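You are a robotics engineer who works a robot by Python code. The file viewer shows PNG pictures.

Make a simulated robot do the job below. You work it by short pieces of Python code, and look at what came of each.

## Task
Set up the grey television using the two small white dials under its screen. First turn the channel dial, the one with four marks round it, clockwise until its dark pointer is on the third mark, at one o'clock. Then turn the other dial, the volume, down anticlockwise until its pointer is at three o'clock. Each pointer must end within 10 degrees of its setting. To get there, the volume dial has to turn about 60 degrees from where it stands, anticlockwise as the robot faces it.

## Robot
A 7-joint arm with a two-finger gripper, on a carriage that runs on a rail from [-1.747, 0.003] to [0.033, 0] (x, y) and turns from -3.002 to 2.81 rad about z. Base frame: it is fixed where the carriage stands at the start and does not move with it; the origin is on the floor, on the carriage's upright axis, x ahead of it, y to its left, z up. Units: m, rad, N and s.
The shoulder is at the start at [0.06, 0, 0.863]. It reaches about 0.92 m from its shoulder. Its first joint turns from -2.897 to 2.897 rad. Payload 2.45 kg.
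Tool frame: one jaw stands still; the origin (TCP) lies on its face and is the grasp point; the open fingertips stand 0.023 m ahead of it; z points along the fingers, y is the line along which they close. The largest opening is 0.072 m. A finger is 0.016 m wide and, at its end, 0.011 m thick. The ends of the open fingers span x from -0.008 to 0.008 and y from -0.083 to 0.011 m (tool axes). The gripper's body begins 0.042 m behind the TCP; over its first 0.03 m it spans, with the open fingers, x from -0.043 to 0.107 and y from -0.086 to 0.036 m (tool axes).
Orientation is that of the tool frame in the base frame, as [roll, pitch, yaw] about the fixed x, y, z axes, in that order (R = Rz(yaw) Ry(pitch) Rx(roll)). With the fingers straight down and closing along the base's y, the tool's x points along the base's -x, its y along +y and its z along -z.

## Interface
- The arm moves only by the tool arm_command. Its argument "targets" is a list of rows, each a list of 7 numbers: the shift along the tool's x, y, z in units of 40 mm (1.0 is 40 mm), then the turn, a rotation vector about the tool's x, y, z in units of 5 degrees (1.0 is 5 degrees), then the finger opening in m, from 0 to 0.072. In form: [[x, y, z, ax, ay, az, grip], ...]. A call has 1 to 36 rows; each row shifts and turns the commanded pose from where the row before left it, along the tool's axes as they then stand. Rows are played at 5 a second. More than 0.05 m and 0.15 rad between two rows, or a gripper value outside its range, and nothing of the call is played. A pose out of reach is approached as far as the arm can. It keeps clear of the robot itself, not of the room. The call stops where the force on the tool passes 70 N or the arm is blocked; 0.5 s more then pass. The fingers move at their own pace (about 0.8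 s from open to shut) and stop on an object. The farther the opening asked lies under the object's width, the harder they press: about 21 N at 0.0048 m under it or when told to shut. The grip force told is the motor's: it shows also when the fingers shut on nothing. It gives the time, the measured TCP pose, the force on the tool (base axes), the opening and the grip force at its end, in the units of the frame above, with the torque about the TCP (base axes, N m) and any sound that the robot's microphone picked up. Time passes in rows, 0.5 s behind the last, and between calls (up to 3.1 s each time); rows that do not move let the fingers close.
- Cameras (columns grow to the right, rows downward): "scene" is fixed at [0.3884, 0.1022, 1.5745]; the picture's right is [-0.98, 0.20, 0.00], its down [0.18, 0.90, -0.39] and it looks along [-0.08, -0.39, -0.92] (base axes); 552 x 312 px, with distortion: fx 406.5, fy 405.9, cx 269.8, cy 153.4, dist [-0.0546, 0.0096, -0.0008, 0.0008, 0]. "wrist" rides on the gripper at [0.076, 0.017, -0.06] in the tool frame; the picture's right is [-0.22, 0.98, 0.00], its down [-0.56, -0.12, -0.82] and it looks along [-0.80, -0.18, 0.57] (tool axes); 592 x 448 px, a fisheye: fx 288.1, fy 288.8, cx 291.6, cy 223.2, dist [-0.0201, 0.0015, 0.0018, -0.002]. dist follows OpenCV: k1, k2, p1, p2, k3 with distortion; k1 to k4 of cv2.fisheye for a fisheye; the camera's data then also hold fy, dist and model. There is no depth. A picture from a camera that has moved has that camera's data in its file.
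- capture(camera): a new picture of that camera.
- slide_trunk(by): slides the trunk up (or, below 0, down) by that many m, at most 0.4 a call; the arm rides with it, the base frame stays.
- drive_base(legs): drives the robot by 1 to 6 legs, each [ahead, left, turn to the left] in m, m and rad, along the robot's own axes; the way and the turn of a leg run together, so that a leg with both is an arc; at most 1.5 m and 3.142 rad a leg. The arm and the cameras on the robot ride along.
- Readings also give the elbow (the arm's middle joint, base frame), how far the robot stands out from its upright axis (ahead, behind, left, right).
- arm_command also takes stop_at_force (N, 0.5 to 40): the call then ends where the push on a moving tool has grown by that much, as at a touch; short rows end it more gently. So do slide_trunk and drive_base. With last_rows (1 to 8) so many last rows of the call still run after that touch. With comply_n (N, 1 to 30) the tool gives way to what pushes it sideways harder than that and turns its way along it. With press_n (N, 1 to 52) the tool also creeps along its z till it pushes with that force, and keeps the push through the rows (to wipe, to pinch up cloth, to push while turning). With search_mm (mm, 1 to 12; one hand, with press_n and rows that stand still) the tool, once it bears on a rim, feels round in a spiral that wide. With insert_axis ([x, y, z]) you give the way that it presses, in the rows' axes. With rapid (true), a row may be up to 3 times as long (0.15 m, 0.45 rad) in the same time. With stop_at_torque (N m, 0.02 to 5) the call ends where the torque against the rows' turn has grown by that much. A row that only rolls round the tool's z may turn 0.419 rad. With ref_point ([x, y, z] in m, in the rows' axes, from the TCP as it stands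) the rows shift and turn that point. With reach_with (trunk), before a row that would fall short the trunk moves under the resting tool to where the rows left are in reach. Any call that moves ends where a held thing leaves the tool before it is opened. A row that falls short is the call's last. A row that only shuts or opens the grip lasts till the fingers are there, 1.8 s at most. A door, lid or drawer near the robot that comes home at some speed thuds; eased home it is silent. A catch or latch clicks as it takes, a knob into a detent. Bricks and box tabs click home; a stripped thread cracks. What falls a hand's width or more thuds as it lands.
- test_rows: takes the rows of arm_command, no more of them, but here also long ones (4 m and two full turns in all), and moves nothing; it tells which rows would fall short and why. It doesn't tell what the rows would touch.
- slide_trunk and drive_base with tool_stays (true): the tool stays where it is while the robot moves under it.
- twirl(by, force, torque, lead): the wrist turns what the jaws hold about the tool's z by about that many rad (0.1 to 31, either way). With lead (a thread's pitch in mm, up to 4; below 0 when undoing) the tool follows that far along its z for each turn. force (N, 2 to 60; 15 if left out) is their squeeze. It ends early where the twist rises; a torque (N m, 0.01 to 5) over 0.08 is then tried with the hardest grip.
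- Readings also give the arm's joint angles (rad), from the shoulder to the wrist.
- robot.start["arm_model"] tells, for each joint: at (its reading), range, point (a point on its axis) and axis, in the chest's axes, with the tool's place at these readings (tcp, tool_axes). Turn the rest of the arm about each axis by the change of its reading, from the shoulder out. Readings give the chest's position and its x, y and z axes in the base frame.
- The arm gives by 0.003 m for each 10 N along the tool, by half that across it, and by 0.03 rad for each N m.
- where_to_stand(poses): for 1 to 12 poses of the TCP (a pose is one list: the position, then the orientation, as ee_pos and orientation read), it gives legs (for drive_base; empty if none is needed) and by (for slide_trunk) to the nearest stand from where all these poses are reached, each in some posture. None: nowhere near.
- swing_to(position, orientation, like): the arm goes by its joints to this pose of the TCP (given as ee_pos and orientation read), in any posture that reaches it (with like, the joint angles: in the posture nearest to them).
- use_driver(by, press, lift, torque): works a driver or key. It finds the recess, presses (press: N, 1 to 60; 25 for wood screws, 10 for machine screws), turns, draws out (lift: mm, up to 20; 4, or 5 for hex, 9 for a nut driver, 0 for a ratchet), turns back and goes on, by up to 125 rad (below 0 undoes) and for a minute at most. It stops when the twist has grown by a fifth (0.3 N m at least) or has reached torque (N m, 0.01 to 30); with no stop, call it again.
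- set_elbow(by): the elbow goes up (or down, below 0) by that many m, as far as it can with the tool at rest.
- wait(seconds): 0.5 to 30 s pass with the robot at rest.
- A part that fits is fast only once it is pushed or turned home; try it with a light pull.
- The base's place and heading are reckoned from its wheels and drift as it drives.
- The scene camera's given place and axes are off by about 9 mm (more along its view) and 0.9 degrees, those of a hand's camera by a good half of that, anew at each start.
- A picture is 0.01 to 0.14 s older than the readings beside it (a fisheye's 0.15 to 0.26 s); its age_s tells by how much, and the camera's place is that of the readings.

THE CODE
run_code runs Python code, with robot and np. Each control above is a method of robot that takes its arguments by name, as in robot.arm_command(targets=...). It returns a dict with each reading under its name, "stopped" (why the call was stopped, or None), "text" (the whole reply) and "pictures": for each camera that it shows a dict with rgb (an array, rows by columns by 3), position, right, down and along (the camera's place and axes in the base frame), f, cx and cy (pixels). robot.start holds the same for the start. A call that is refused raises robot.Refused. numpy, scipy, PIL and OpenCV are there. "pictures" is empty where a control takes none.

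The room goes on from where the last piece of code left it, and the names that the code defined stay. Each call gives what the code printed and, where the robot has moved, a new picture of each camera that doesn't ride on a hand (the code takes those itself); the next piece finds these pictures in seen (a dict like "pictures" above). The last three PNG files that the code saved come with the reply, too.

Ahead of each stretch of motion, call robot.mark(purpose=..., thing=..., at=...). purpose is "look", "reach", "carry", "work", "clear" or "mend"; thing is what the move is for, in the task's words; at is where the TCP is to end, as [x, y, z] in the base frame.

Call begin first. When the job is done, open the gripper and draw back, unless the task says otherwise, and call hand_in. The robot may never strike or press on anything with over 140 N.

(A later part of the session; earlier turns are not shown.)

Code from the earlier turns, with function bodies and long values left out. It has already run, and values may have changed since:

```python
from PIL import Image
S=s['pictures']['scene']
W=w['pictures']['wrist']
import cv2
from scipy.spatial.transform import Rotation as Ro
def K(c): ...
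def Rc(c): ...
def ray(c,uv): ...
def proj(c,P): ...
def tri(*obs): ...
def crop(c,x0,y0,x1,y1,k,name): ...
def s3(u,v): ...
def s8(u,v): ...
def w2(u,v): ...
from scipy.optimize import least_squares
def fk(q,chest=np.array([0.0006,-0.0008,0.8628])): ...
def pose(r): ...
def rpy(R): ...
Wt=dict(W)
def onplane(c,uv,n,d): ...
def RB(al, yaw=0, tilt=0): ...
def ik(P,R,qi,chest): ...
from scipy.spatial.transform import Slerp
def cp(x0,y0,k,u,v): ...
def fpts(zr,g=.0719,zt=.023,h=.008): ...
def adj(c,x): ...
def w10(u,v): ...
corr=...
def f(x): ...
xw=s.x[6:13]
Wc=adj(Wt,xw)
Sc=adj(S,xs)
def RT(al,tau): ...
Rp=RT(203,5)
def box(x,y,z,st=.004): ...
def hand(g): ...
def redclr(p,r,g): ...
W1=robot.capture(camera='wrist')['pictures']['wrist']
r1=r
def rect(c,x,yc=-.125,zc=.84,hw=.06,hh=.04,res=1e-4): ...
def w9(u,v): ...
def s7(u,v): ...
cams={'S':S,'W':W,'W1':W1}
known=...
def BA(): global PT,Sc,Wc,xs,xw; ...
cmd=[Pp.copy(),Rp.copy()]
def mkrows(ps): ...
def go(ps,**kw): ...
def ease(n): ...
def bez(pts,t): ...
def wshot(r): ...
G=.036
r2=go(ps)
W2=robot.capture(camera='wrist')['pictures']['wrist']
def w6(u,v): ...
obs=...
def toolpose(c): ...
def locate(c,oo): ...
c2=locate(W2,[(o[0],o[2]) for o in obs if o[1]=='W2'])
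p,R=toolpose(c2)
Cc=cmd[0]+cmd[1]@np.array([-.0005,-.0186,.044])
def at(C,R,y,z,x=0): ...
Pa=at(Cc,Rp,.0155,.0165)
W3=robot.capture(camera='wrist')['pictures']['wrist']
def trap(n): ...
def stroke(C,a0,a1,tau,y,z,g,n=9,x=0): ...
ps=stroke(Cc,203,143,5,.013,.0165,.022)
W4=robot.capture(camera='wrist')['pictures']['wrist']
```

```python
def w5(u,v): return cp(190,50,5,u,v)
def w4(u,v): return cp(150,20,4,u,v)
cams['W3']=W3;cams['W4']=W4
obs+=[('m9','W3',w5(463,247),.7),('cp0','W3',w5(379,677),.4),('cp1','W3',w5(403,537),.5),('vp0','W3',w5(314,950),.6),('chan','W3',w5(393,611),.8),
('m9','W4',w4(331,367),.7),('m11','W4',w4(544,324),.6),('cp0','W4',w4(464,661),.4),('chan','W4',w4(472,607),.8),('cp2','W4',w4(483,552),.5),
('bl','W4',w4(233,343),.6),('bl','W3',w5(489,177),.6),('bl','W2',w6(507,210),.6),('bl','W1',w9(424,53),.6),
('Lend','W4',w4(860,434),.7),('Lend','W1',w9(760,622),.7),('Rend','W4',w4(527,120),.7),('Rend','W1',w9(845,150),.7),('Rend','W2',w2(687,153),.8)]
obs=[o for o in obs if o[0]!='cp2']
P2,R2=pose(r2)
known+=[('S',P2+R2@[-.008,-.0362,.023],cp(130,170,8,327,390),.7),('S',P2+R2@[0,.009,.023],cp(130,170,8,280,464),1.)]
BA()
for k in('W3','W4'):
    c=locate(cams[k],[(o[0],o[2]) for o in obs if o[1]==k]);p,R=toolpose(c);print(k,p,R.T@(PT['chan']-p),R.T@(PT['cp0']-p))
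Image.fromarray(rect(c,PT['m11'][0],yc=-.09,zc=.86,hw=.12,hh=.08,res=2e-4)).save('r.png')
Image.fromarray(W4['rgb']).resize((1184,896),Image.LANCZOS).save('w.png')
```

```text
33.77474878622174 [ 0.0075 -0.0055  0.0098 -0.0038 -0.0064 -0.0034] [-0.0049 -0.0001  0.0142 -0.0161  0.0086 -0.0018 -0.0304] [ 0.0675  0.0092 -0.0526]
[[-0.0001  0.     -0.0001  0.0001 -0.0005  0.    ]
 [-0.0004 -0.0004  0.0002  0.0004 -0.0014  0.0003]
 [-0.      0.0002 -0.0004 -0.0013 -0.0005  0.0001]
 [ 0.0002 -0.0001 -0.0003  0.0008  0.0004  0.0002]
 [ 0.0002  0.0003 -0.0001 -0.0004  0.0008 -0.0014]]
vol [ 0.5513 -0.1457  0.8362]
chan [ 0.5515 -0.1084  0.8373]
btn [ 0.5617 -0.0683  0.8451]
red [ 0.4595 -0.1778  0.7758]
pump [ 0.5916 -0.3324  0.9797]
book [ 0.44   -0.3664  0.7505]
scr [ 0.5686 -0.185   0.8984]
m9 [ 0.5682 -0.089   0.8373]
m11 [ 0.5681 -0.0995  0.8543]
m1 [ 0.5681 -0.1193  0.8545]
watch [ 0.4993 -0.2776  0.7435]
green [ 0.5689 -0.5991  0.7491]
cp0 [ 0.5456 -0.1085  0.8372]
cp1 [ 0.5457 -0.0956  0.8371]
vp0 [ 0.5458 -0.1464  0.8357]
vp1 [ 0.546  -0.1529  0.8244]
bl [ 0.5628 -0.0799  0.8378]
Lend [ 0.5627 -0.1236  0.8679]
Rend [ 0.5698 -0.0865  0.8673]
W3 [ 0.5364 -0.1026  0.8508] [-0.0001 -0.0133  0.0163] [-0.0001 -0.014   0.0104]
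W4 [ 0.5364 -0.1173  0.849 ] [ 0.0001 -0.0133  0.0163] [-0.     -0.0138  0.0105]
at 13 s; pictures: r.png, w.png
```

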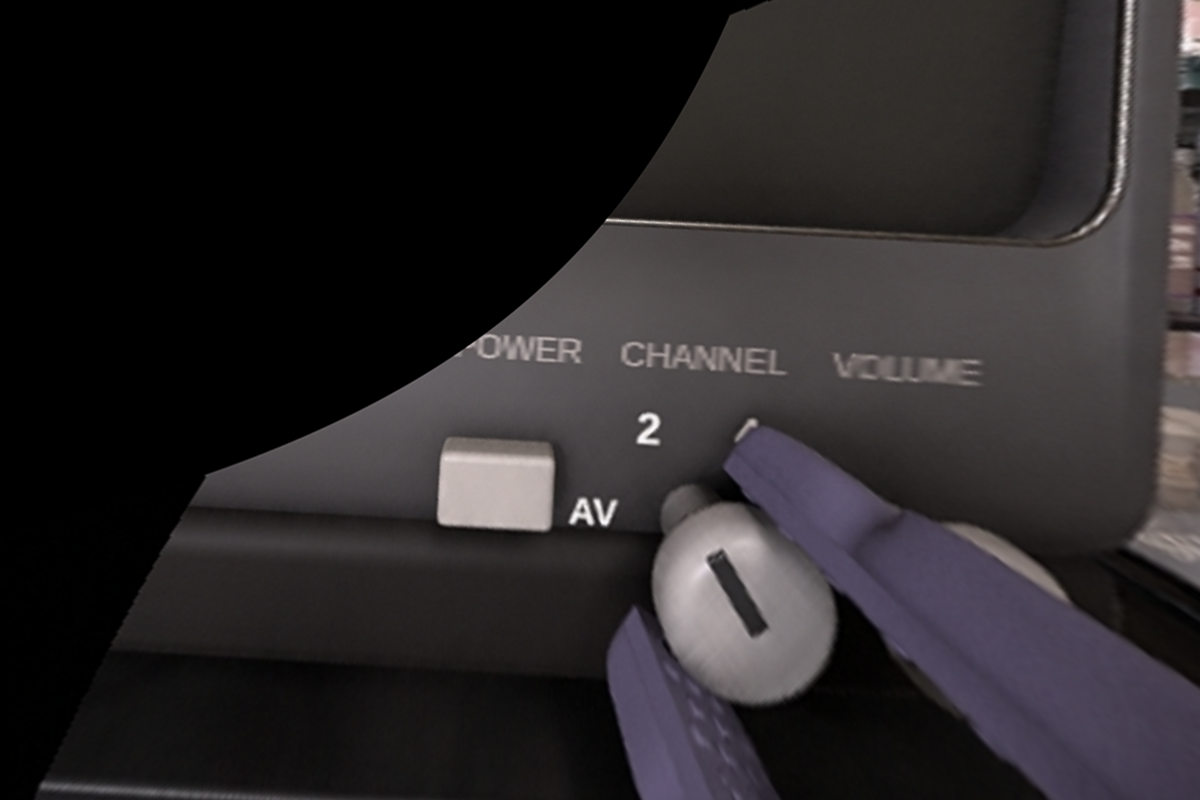

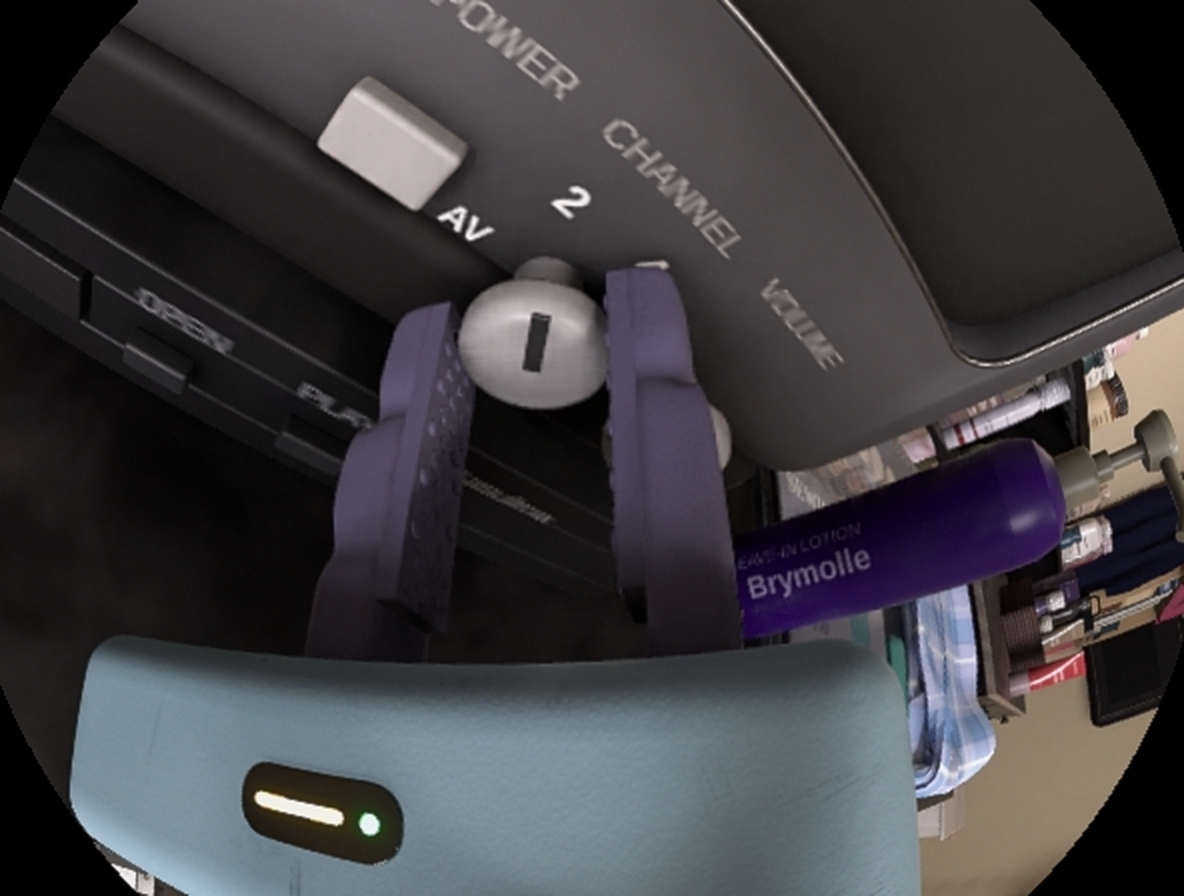

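```python
rr=robot.capture(camera='wrist');W4b=rr['pictures']['wrist'];print({k:v for k,v in rr.items() if k!='pictures'},W4b['age_s'],W4['age_s'],W4b['position'],W4['position'])
Image.fromarray(rect(adj(W4b,xw),PT['m11'][0],yc=-.09,zc=.86,hw=.12,hh=.08,res=2e-4)).save('r.png')
Image.fromarray(rect(adj(W3,xw),PT['m11'][0],yc=-.09,zc=.86,hw=.12,hh=.08,res=2e-4)).save('r3.png')
Sn=robot.capture(camera='scene')['pictures']['scene']
def cmp(Sn,name='d.png'):
    a=S['rgb'].mean(2);b=Sn['rgb'].mean(2);b=b*a[150:300,:130].mean()/b[150:300,:130].mean()
    Image.fromarray(np.clip(np.dstack([a,b,b])[:,:300]*1.4,0,255).astype('uint8')).resize((1050,1092),Image.BICUBIC).save(name)
cmp(Sn)
```

```text
{'stopped': None, 'text': 'taken', 'taken': ''} 0.213 0.213 [ 0.4776 -0.068   0.9127] [ 0.4776 -0.068   0.9127]
at 13 s; pictures: r.png, r3.png, d.png
```

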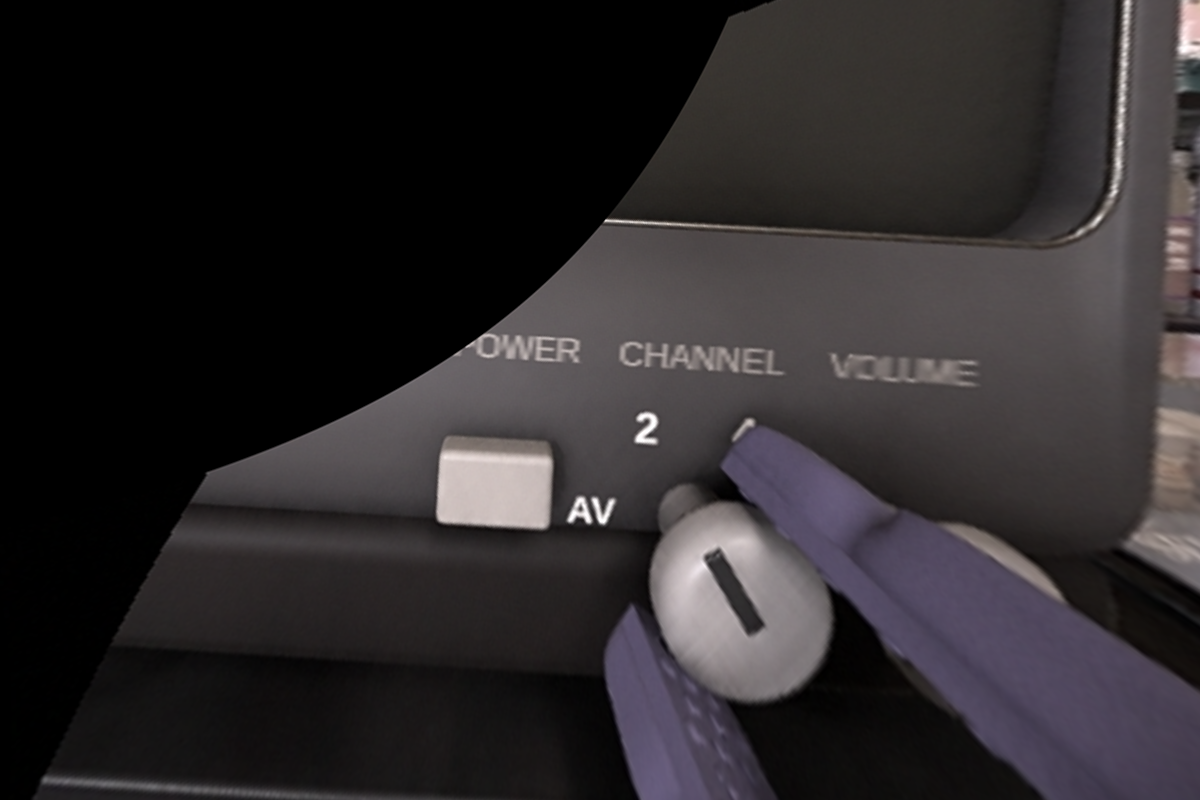

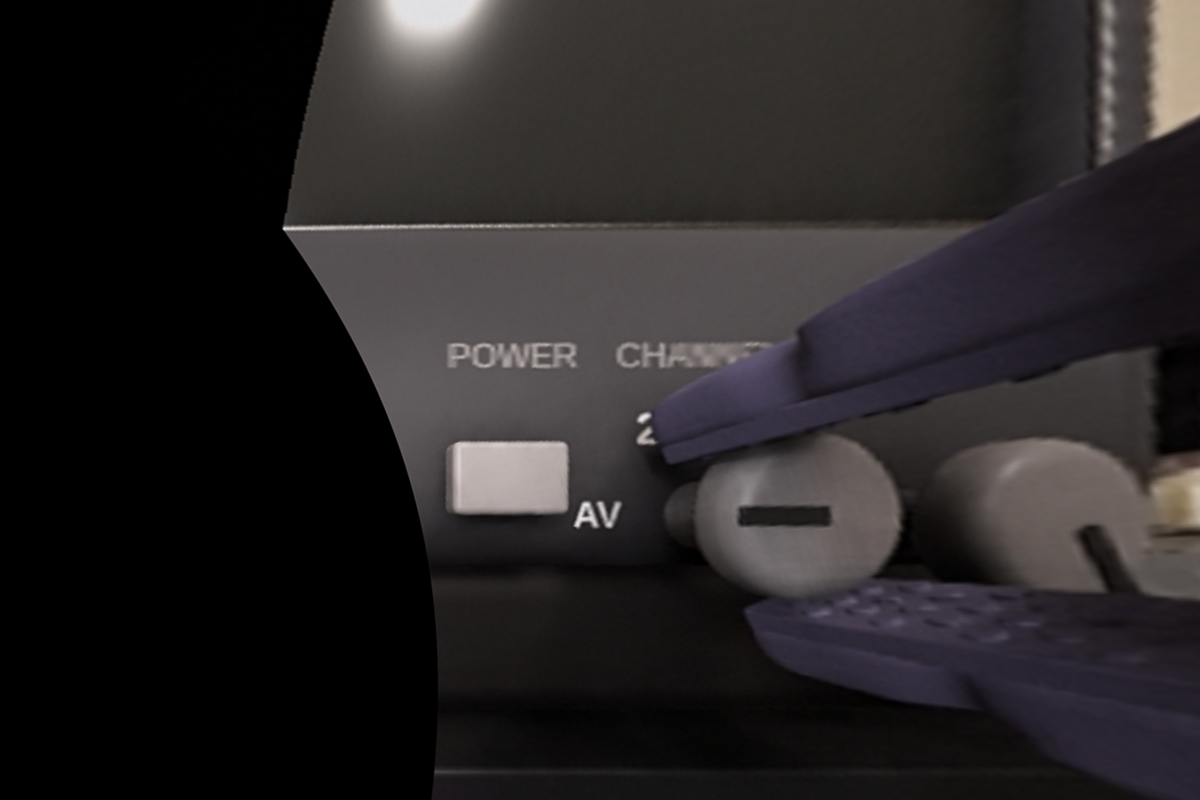

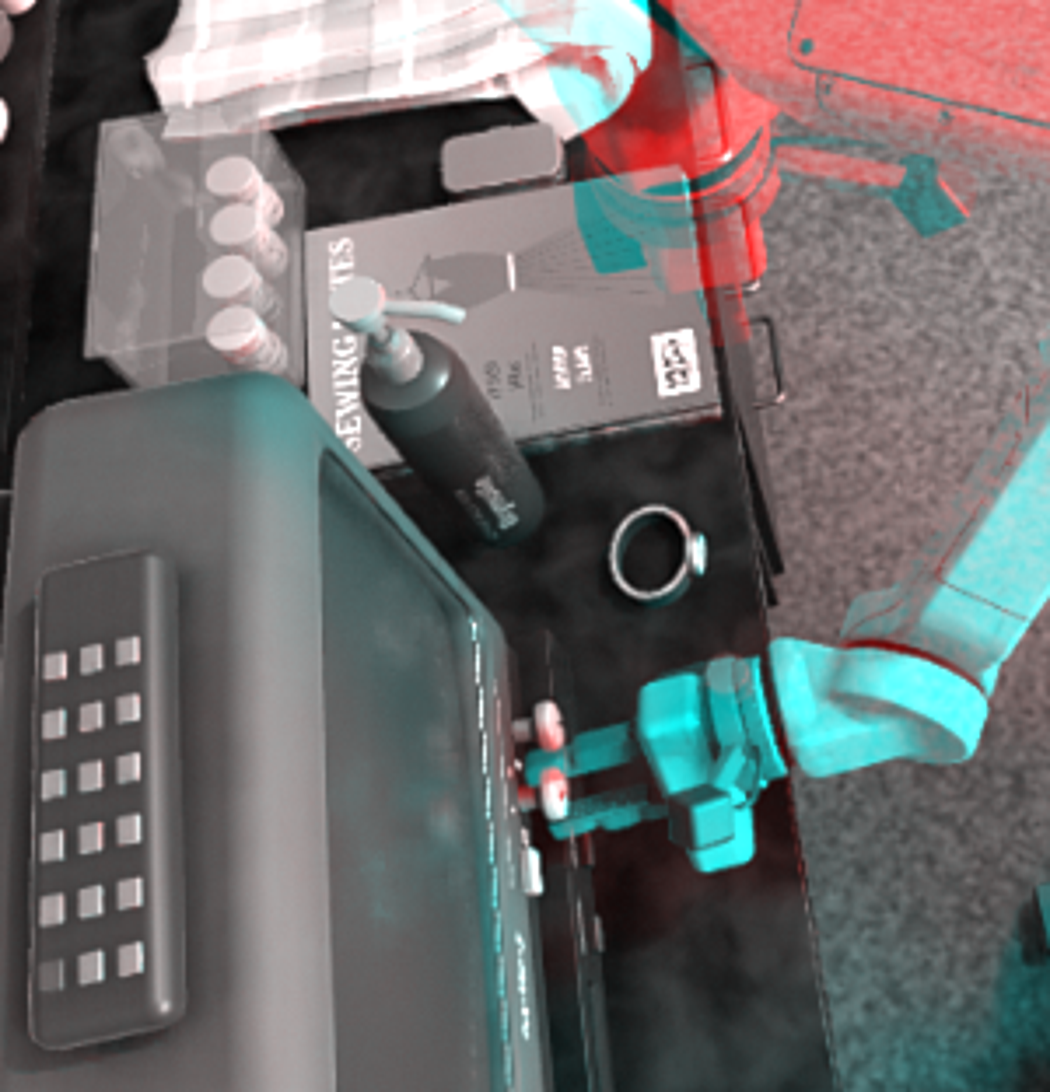

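```python
obs=[o for o in obs if o[1]!='W4' and o[0]!='Lend'];del cams['W4']
ps=[(cmd[0].copy(),cmd[1].copy(),.034)]
for a,y in zip([144.5,151,159,167,175,183,190,194,195],[.0158,.0165,.0165,.0165,.0165,.0165,.0165,.0155,.0135]):
    ps.append((at(Cc,RT(a,5),y,.0165),RT(a,5),.034))
ps.append((ps[-1][0],ps[-1][1],.022))
st=stroke(Cc,195,135,5,.0133,.0165,.022);st.append(st[-1])
print(robot.test_rows(targets=mkrows(ps+st))['text'])
robot.mark(purpose='work',thing='channel dial',at=st[-1][0].tolist())
r5=go(ps)
assert not r5['stopped'] and .025<r5['opening']<.028 and np.linalg.norm(r5['force'])<10
r6=go(st)
W6=robot.capture(camera='wrist')['pictures']['wrist']
crop(W6,150,20,400,270,4,'w1.png');Image.fromarray(rect(adj(W6,xw),.5455)).save('r.png')
```

```text
every row is in reach
t: 16.8
ee_pos: [0.5356, -0.1032, 0.8505]
orientation: [1.659, 0.264, 1.571]
force: [0.6, -0.5, 3.8]
moment: [-0.03, 0.03, -0.01]
opening: 0.0265
finger_force: 20.2
joint angles: [0.518, 0.757, 0.408, 1.997, 0.14, -1.19, 1.436]
elbow: [0.1728, -0.1387, 1.1336]
joints allow a turn about the tool's z of: [3.665, -6.283]
trunk travel left (down, up): [-0.346, 0.244]
robot x, y, heading: [-0.1593, 0.0011, -0.004]
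stands out: [0.719, 1.798, 0.218, 0.218]
chest position: [-0.1587, 0.0006, 0.8634]
chest axes: [[1.0, -0.0018, 0.0002], [0.0018, 1.0, 0.0], [-0.0002, 0.0, 1.0]]
err mm [-0.6661  1.8008 -0.1353] deg [ 0.0507  0.0002 -0.1266]
t: 19.0
ee_pos: [0.5363, -0.1197, 0.8481]
orientation: [1.661, -0.783, 1.571]
force: [-0.2, 0.2, -0.5]
moment: [0.01, -0.02, -0.1]
opening: 0.0265
finger_force: 20.2
joint angles: [0.848, 0.925, 0.81, 1.97, -0.028, -1.059, 2.178]
elbow: [0.1472, -0.2387, 1.0845]
joints allow a turn about the tool's z of: [2.793, -6.283]
trunk travel left (down, up): [-0.346, 0.244]
robot x, y, heading: [-0.1593, 0.0011, -0.004]
stands out: [0.719, 1.798, 0.218, 0.319]
chest position: [-0.1588, -0.0003, 0.8625]
chest axes: [[1.0, -0.0016, 0.0], [0.0016, 1.0, 0.0], [0.0, 0.0, 1.0]]
heard: click
err mm [ 0.0513 -0.4606  1.4586] deg [ 0.1765 -0.0039 -0.1376]
at 19 s; pictures: scene, w1.png, r.png
```

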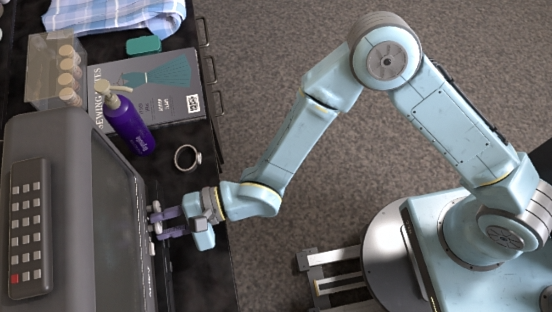

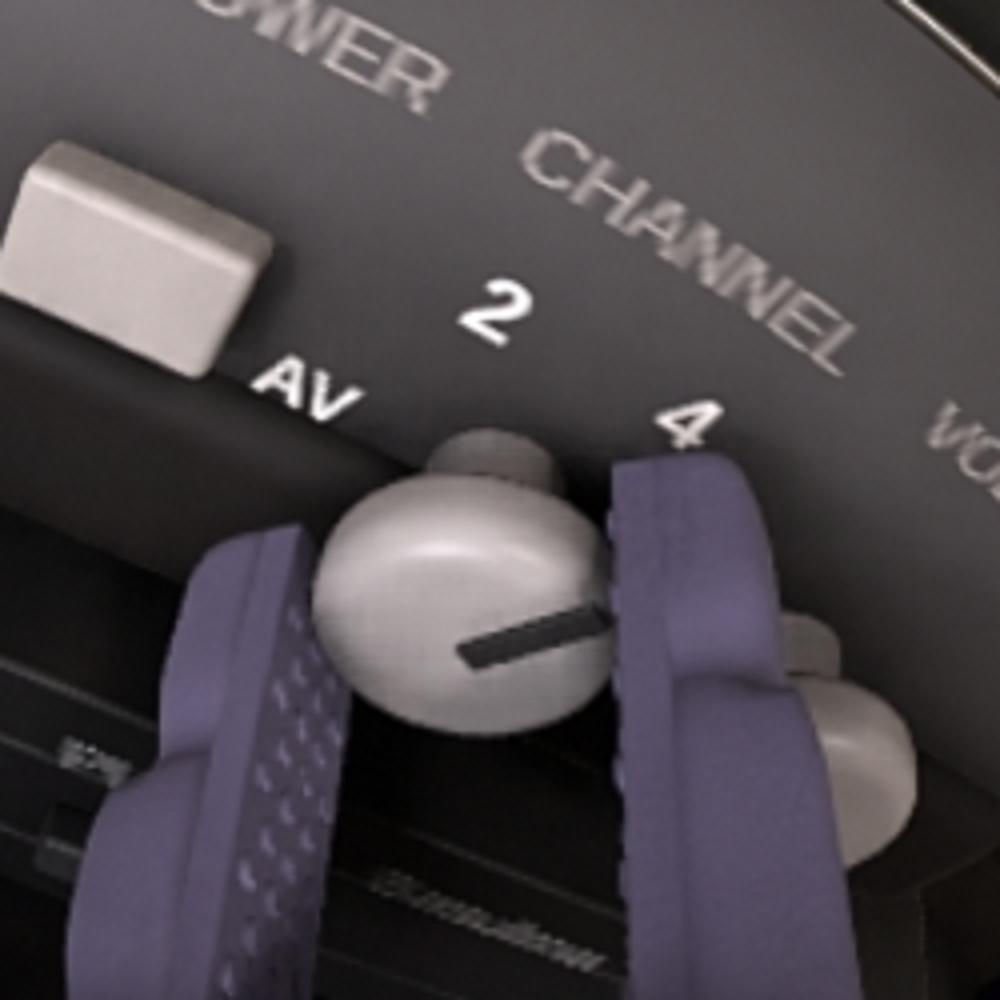

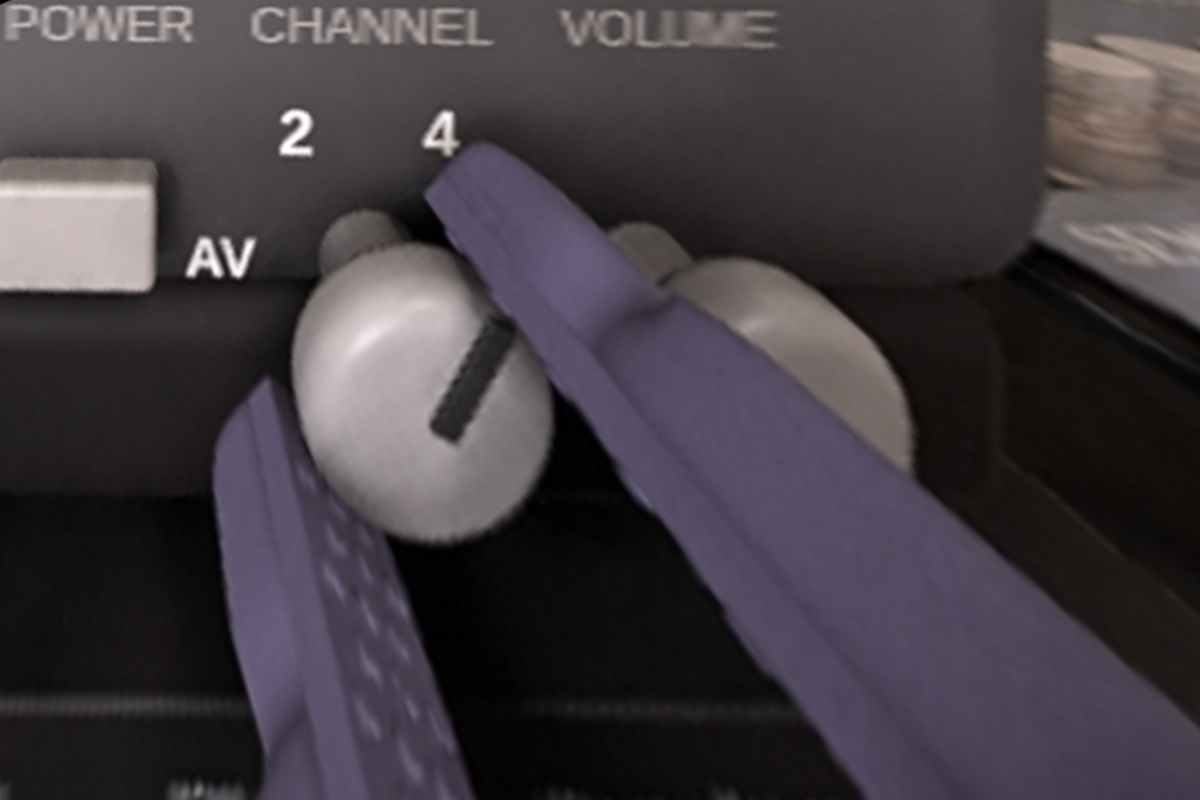

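```python
RED=PT['red'].copy();Cv=Cc+np.array([0,-.0374,-.0009])
im=cv2.resize(W1['rgb'][170:250,30:150],None,fx=8,fy=8,interpolation=cv2.INTER_CUBIC).copy()
th=np.linspace(0,2*np.pi,40)
for u,v in proj(adj(W1,xw),RED+.0137*np.c_[np.cos(th),np.sin(th),0*th]): cv2.circle(im,(int((u-30+.5)*8),int((v-170+.5)*8)),2,(0,255,0),-1)
Image.fromarray(im).save('w1.png')
def hand(g):
    fl=box((-.036,.036),(-.036,.036),(-.14,-.072));fl=fl[np.hypot(fl[:,0],fl[:,1])<.037]
    return np.vstack([box((-.008,.008),(0,.011),(-.042,.023)),box((-.008,.008),(-g-.011,-g),(-.042,.023)),box((-.022,.022),(-.086,.028),(-.075,-.042)),box((-.043,-.02),(-.04,.015),(-.08,-.042)),box((.062,.107),(0,.036),(-.09,-.042)),box((.02,.07),(-.005,.025),(-.095,-.06)),fl])
def dialclr(p,R,g,C):
    H=np.vstack([box((-.008,.008),(0,.011),(-.01,.023),.001),box((-.008,.008),(-g-.011,-g),(-.01,.023),.001)])@R.T+p-C
    a=np.hypot(H[:,1],H[:,2])-.0135;b=np.abs(H[:,0])-.006
    return float(np.where((a<0)&(b<0),np.maximum(a,b),np.hypot(np.maximum(a,0),np.maximum(b,0))).min())
for tau in(5,10,13,16):
  for a0 in(127,130,133):
    st=stroke(Cv,a0,a0+60.5,tau,.0133,.018,.022)
    print(tau,a0,'red %.4f'%min(redclr(p,R,.0265)[0] for p,R,g in st),'xmax %.4f'%max(redclr(p,R,.0265)[2] for p,R,g in st),'nb %.4f'%dialclr(at(Cv,RT(a0,tau),.0165,.018),RT(a0,tau),.034,Cc))
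```

```text
5 127 red 0.0000 xmax 0.5586 nb 0.0017
5 130 red 0.0000 xmax 0.5586 nb 0.0032
5 133 red 0.0000 xmax 0.5586 nb 0.0047
10 127 red 0.0000 xmax 0.5607 nb 0.0017
10 130 red 0.0003 xmax 0.5607 nb 0.0032
10 133 red 0.0007 xmax 0.5607 nb 0.0047
13 127 red 0.0034 xmax 0.5619 nb 0.0017
13 130 red 0.0039 xmax 0.5619 nb 0.0032
13 133 red 0.0034 xmax 0.5619 nb 0.0047
16 127 red 0.0065 xmax 0.5630 nb 0.0017
16 130 red 0.0070 xmax 0.5630 nb 0.0032
16 133 red 0.0066 xmax 0.5630 nb 0.0047
at 19 s; pictures: w1.png
```

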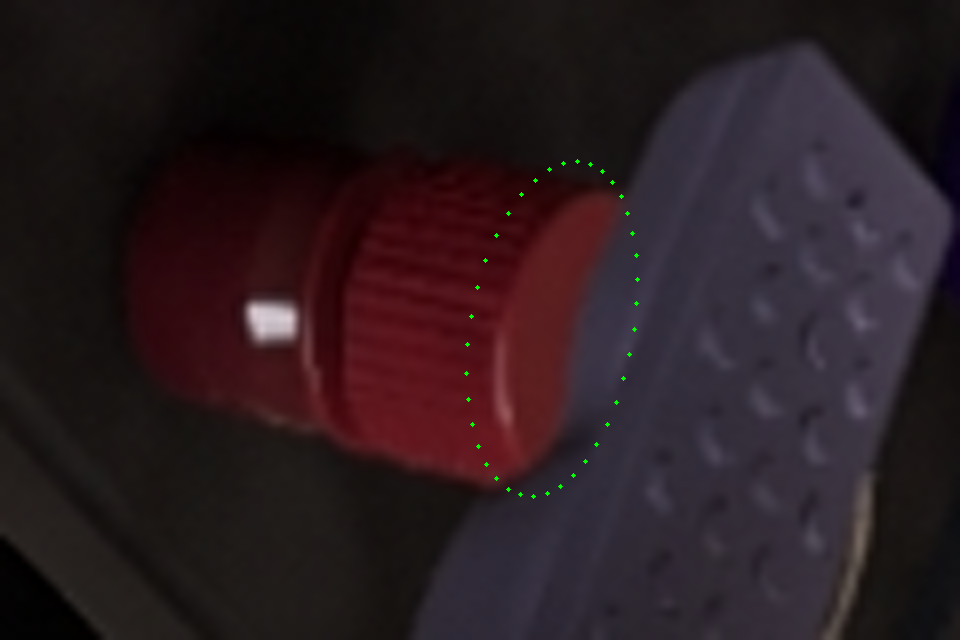

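```python
rim=np.array([cp(30,170,8,*p) for p in[(496,360),(506,290),(530,240),(570,200),(603,188),(499,420),(512,470)]])
th=np.linspace(0,2*np.pi,720);c1=adj(W1,xw)
def f(x):
    uv=proj(c1,x[:3]+x[3]*np.c_[np.cos(th),np.sin(th),0*th])
    return np.r_[[np.linalg.norm(uv-p,axis=1).min() for p in rim],(proj(Sc,x[:3])-corr['red'][0]).ravel(),(proj(adj(W,xw),x[:3])-corr['red'][1]).ravel()]
s=least_squares(f,np.r_[RED,.013],x_scale=.001,diff_step=1e-4);print(s.x,s.fun);RED=s.x[:3]
def RV(a,tau,sig): return RT(a,tau)@Ro.from_euler('y',-sig,degrees=True).as_matrix()
print(RV(180,10,10)[:,2])
def strokeV(a0,a1,tau,sig,y,z,g,x=0,n=9): return [(at(Cv,RV(a0+(a1-a0)*t,tau,sig),y,z,x),RV(a0+(a1-a0)*t,tau,sig),g) for t in trap(n)]
for tau,sig in((5,15),(5,20),(8,18),(10,15),(12,12),(12,16),(15,10)):
  for a0 in(130,133):
    st=strokeV(a0,a0+60.5,tau,sig,.0133,.018,.022,x=.001)
    print(tau,sig,a0,'red %.4f'%min(redclr(p,R,.0265)[0] for p,R,g in st),'xmax %.4f'%max(redclr(p,R,.0265)[2] for p,R,g in st),'nb %.4f'%dialclr(at(Cv,RV(a0,tau,sig),.0165,.018,.001),RV(a0,tau,sig),.034,Cc))
```

```text
[ 0.4587 -0.1779  0.7784  0.0126] [ 0.0986  0.3349  0.0669  0.4103  0.178   0.2225  0.1674 -0.0627 -0.5941
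  0.1515 -0.2203]
[ 0.9698 -0.1736 -0.171 ]
5 15 130 red 0.0046 xmax 0.5603 nb 0.0030
5 15 133 red 0.0014 xmax 0.5603 nb 0.0043
5 20 130 red 0.0111 xmax 0.5607 nb 0.0024
5 20 133 red 0.0080 xmax 0.5607 nb 0.0037
8 18 130 red 0.0083 xmax 0.5618 nb 0.0030
8 18 133 red 0.0053 xmax 0.5618 nb 0.0044
10 15 130 red 0.0045 xmax 0.5623 nb 0.0036
10 15 133 red 0.0020 xmax 0.5623 nb 0.0049
12 12 130 red 0.0034 xmax 0.5628 nb 0.0040
12 12 133 red 0.0035 xmax 0.5628 nb 0.0053
12 16 130 red 0.0061 xmax 0.5632 nb 0.0038
12 16 133 red 0.0043 xmax 0.5632 nb 0.0051
15 10 130 red 0.0064 xmax 0.5637 nb 0.0043
15 10 133 red 0.0065 xmax 0.5637 nb 0.0057
at 19 s; pictures: none, as the robot has not moved
```

```python
TAU,SIG,A0,XO=6,22,130,.002
stV=strokeV(A0,A0+60,TAU,SIG,.0133,.018,.022,x=XO,n=12)
print('red',min(redclr(p,R,.0265)[0] for p,R,g in stV))
Rv=RV(A0,TAU,SIG);sl=Slerp([0,1],Ro.from_matrix([cmd[1],Rv]))
ps=[(cmd[0].copy(),cmd[1].copy(),.034)]
for back,u,y in[(.002,0,.0163),(.012,0,.0167),(.024,.03,.0167),(.031,.22,.0167),(.033,.5,.0167),(.031,.78,.0167),(.025,.97,.0167),(.016,1,.0167),(.007,1,.0167),(.001,1,.016),(0,1,.0135)]:
    R=sl(u).as_matrix();ps.append((at(Cc+(Cv-Cc)*u-[back,0,0],R,y,.0165+.0015*u,XO*u),R,.034))
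ps.append((ps[-1][0],ps[-1][1],.022))
for p,R,g in ps[:-1]: print(round(dialclr(p,R,g,Cc),4),round(dialclr(p,R,g,Cv),4),np.round(redclr(p,R,g),3))
t=robot.test_rows(targets=mkrows(ps+stV))['text'];print(t)
assert t.startswith('every row') and min(min(dialclr(p,R,g,Cc),dialclr(p,R,g,Cv)) for p,R,g in ps[1:-2])>.0015
robot.mark(purpose='reach',thing='volume dial',at=ps[-1][0].tolist())
r7=go(ps)
W7=robot.capture(camera='wrist')['pictures']['wrist']
Image.fromarray(W7['rgb']).resize((1184,896),Image.LANCZOS).save('w.png');Image.fromarray(rect(adj(W7,xw),.5455)).save('r.png')
```

```text
red 0.01300222270084655
-0.0006 0.0056 [0.037 0.773 0.56 ]
0.0022 0.0056 [0.037 0.775 0.558]
0.0026 0.0056 [0.037 0.775 0.548]
0.0106 0.0103 [0.037 0.776 0.536]
0.0186 0.0169 [0.036 0.78  0.53 ]
0.0218 0.0189 [0.036 0.785 0.528]
0.0199 0.0162 [0.036 0.791 0.53 ]
0.0162 0.0106 [0.037 0.795 0.536]
0.0096 0.0031 [0.037 0.796 0.545]
0.0059 0.0025 [0.037 0.796 0.554]
0.0037 0.0018 [0.039 0.795 0.56 ]
0.0033 -0.0004 [0.039 0.794 0.561]
every row is in reach
t: 23.0
ee_pos: [0.5346, -0.1555, 0.8483]
orientation: [2.071, -0.759, 1.036]
force: [-2.1, 2.9, 0.2]
moment: [0.02, 0.05, 0.04]
opening: 0.0265
finger_force: 20.1
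joint angles: [0.73, 0.75, 0.66, 1.925, 0.382, -0.763, 2.026]
elbow: [0.1396, -0.1792, 1.139]
joints allow a turn about the tool's z of: [2.618, -6.283]
trunk travel left (down, up): [-0.346, 0.244]
robot x, y, heading: [-0.1594, 0.0011, -0.004]
stands out: [0.719, 1.798, 0.218, 0.256]
chest position: [-0.1589, -0.0001, 0.8624]
chest axes: [[1.0, -0.0017, 0.0001], [0.0017, 1.0, -0.0002], [-0.0001, 0.0002, 1.0]]
err mm [-0.9949 -0.7072 -0.6024] deg [0.0904 0.1923 0.1735]
at 23 s; pictures: scene, w.png, r.png
```

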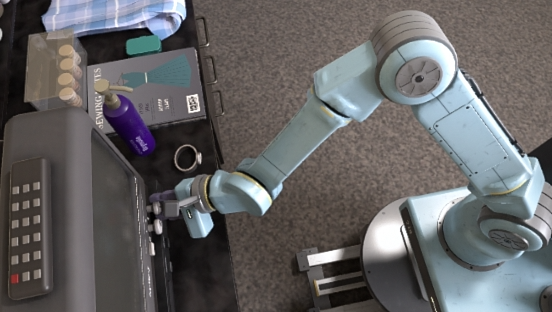

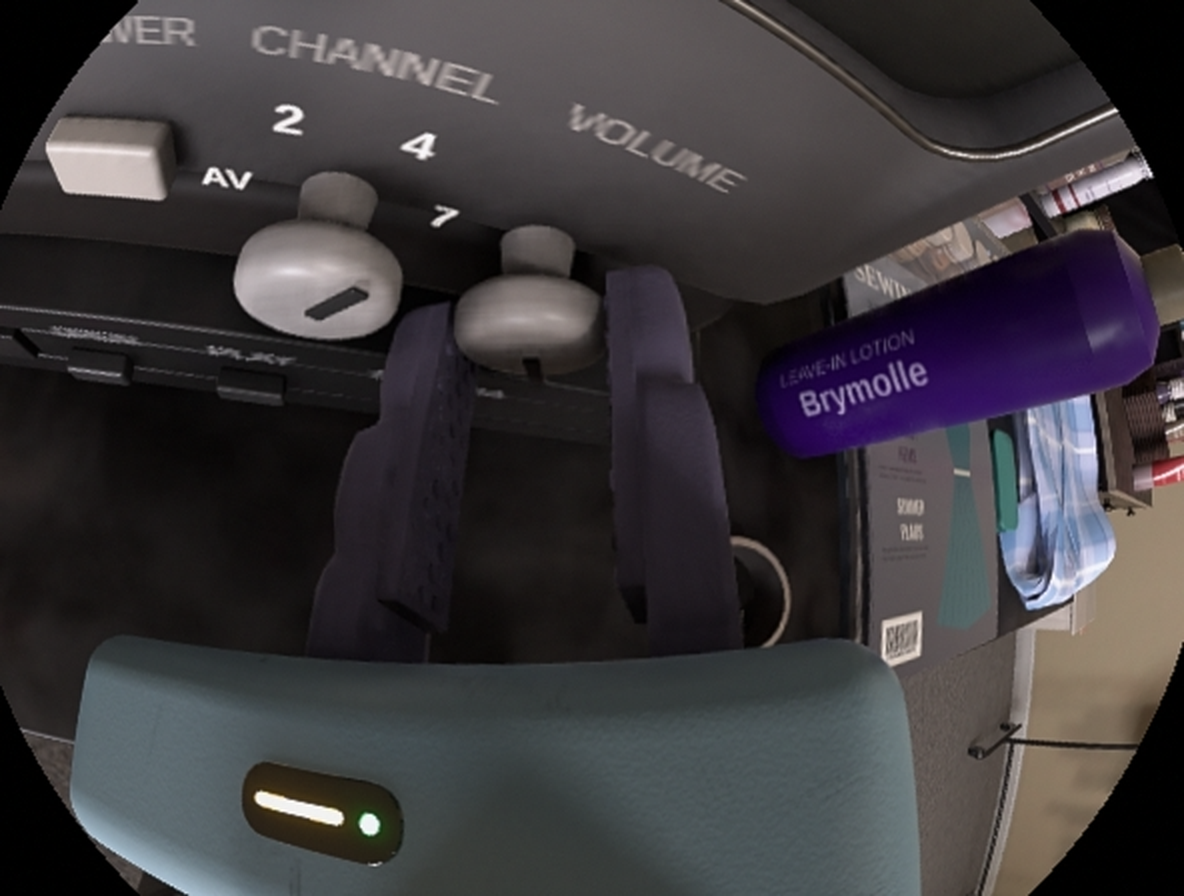

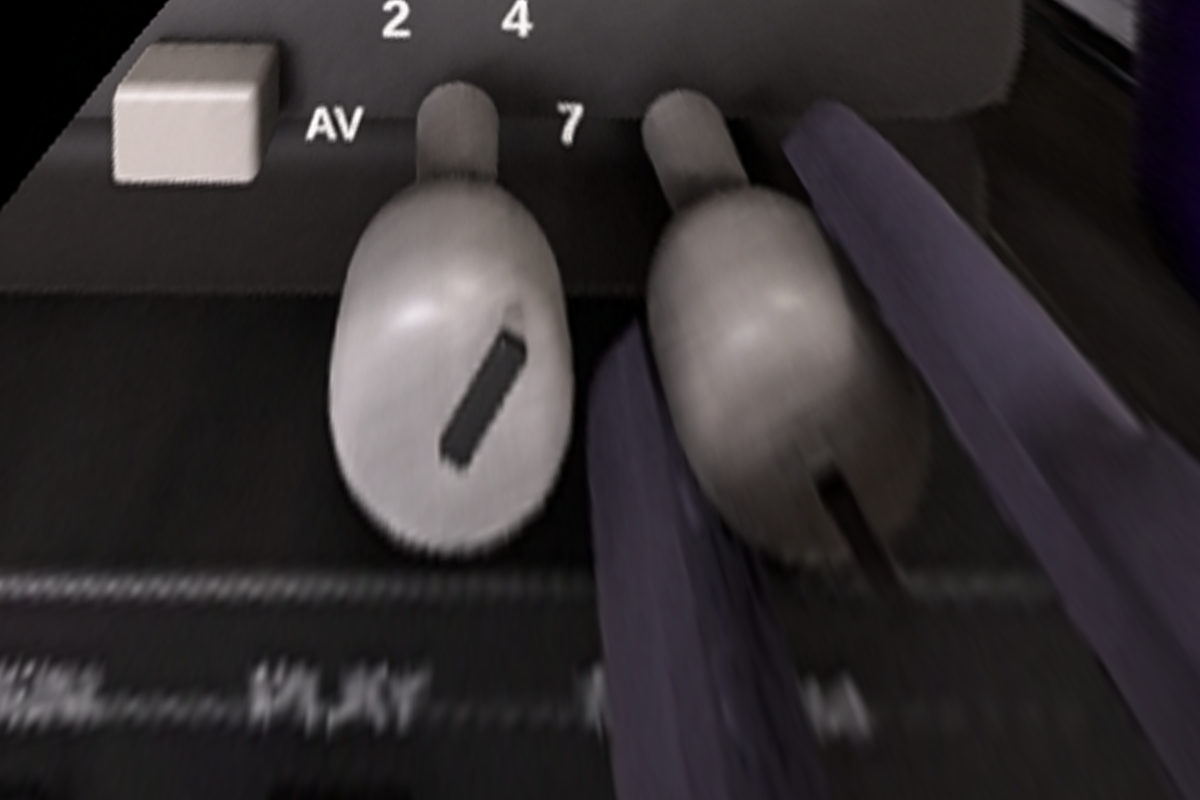

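```python
robot.mark(purpose='work',thing='volume dial',at=stV[-1][0].tolist())
r8=go(stV+[stV[-1]])
W8=robot.capture(camera='wrist')['pictures']['wrist']
Image.fromarray(W8['rgb']).resize((1184,896),Image.LANCZOS).save('w.png')
Image.fromarray((255*(rect(adj(W8,xw),.5455)/255.)**.6).astype('uint8')).save('r.png')
```

```text
t: 25.9
ee_pos: [0.5336, -0.1385, 0.8493]
orientation: [1.604, 0.206, 1.181]
force: [-3.3, 1.2, -0.2]
moment: [0.02, 0.13, -0.03]
opening: 0.0265
finger_force: 20.7
joint angles: [0.354, 0.764, 0.283, 1.976, 0.667, -1.391, 1.464]
elbow: [0.1912, -0.0996, 1.13]
joints allow a turn about the tool's z of: [3.316, -6.283]
trunk travel left (down, up): [-0.346, 0.244]
robot x, y, heading: [-0.1594, 0.0011, -0.004]
stands out: [0.719, 1.798, 0.218, 0.218]
chest position: [-0.159, -0.0002, 0.8624]
chest axes: [[1.0, -0.0017, 0.0001], [0.0017, 1.0, 0.0], [-0.0001, 0.0, 1.0]]
err mm [-1.974   0.3261 -0.0282] deg [ 0.1224  0.0029 -0.2916]
at 26 s; pictures: scene, w.png, r.png
```

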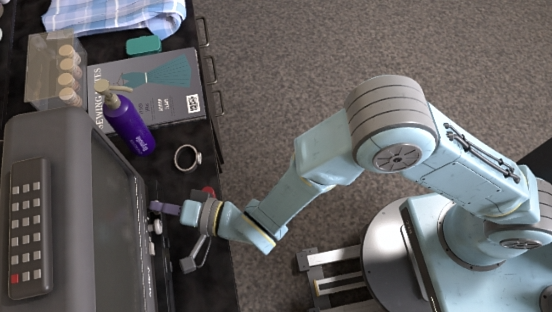

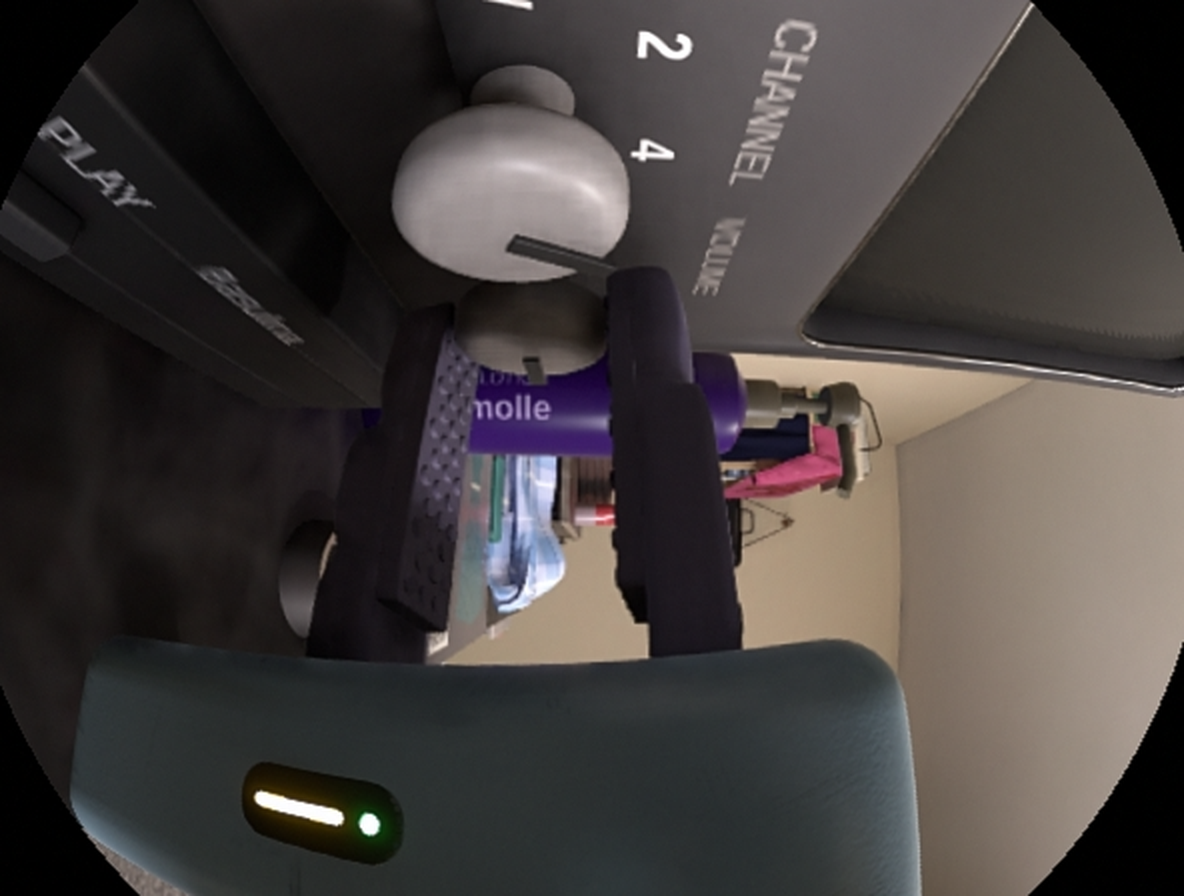

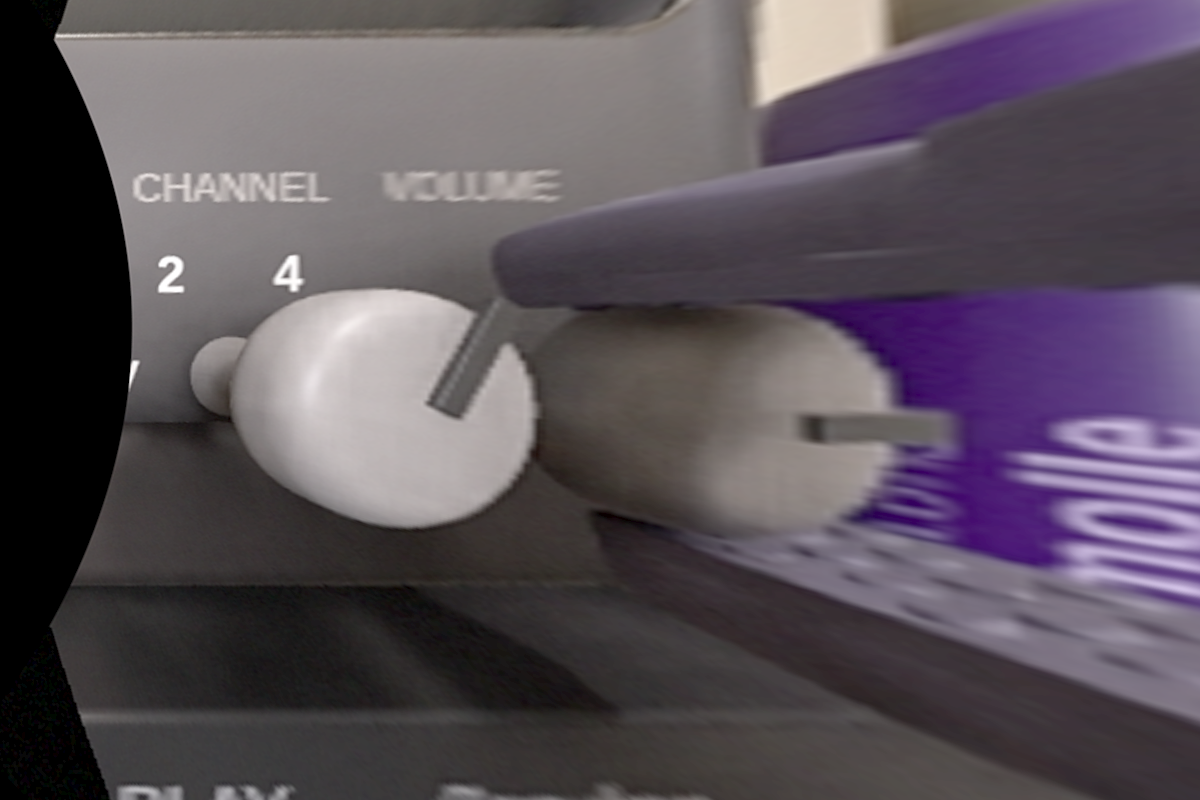

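```python
R=cmd[1].copy();Pa=at(Cv,R,.0168,.020,XO);Pe=np.array([.435,-.088,.89])
ps=[(cmd[0].copy(),R,.036),(Pa,R,.036)]
for i,t in enumerate(ease(8)): ps.append((bez([Pa,Pa-R[:,2]*.04,Pe],t),R,.036 if i<2 else min(.072,.036+.008*(i-1))))
cl=np.array([[dialclr(p,R,g,Cc),dialclr(p,R,g,Cv),redclr(p,R,g)[0]] for p,R,g in ps[1:]]);print(cl)
print(proj(Wc,(np.array([PT['cp0'],PT['vp0']])-Pe)@R))
assert cl[:,:2].min()>.002 and cl[:,2].min()>.01
robot.mark(purpose='clear',thing='volume dial',at=Pe.tolist())
r9=go(ps)
W9=robot.capture(camera='wrist')['pictures']['wrist']
Image.fromarray(W9['rgb']).resize((1184,896),Image.LANCZOS).save('w.png')
Image.fromarray((255*(rect(adj(W9,xw),.5455)/255.)**.7).astype('uint8')).save('r.png')
cmp(robot.capture(camera='scene')['pictures']['scene'])
```

```text
[[0.0146 0.0029 0.0137]
 [0.0146 0.0033 0.0137]
 [0.0149 0.0057 0.0141]
 [0.0183 0.0187 0.0201]
 [0.033  0.0385 0.0347]
 [0.0529 0.0605 0.0414]
 [0.0733 0.0801 0.0439]
 [0.089  0.0945 0.0516]
 [0.0941 0.0999 0.0565]]
[[211.1167  24.9753]
 [222.3224  66.0307]]
t: 28.6
ee_pos: [0.4345, -0.0892, 0.8906]
orientation: [1.604, 0.204, 1.181]
force: [0.0, 0.3, -0.4]
moment: [-0.01, -0.02, 0.01]
opening: 0.0721
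finger_force: 0.1
joint angles: [0.319, 0.545, 0.33, 2.323, 0.838, -1.574, 1.567]
elbow: [0.1315, -0.0633, 1.1911]
joints allow a turn about the tool's z of: [3.142, -6.283]
trunk travel left (down, up): [-0.346, 0.244]
robot x, y, heading: [-0.1593, 0.0011, -0.004]
stands out: [0.62, 1.798, 0.219, 0.219]
chest position: [-0.1588, -0.0003, 0.8624]
chest axes: [[1.0, -0.0018, -0.0001], [0.0018, 1.0, 0.0], [0.0001, 0.0, 1.0]]
err mm [-0.5 -1.2  0.6] deg [ 0.1224  0.0066 -0.1771]
at 29 s; pictures: scene, w.png, r.png, d.png
```

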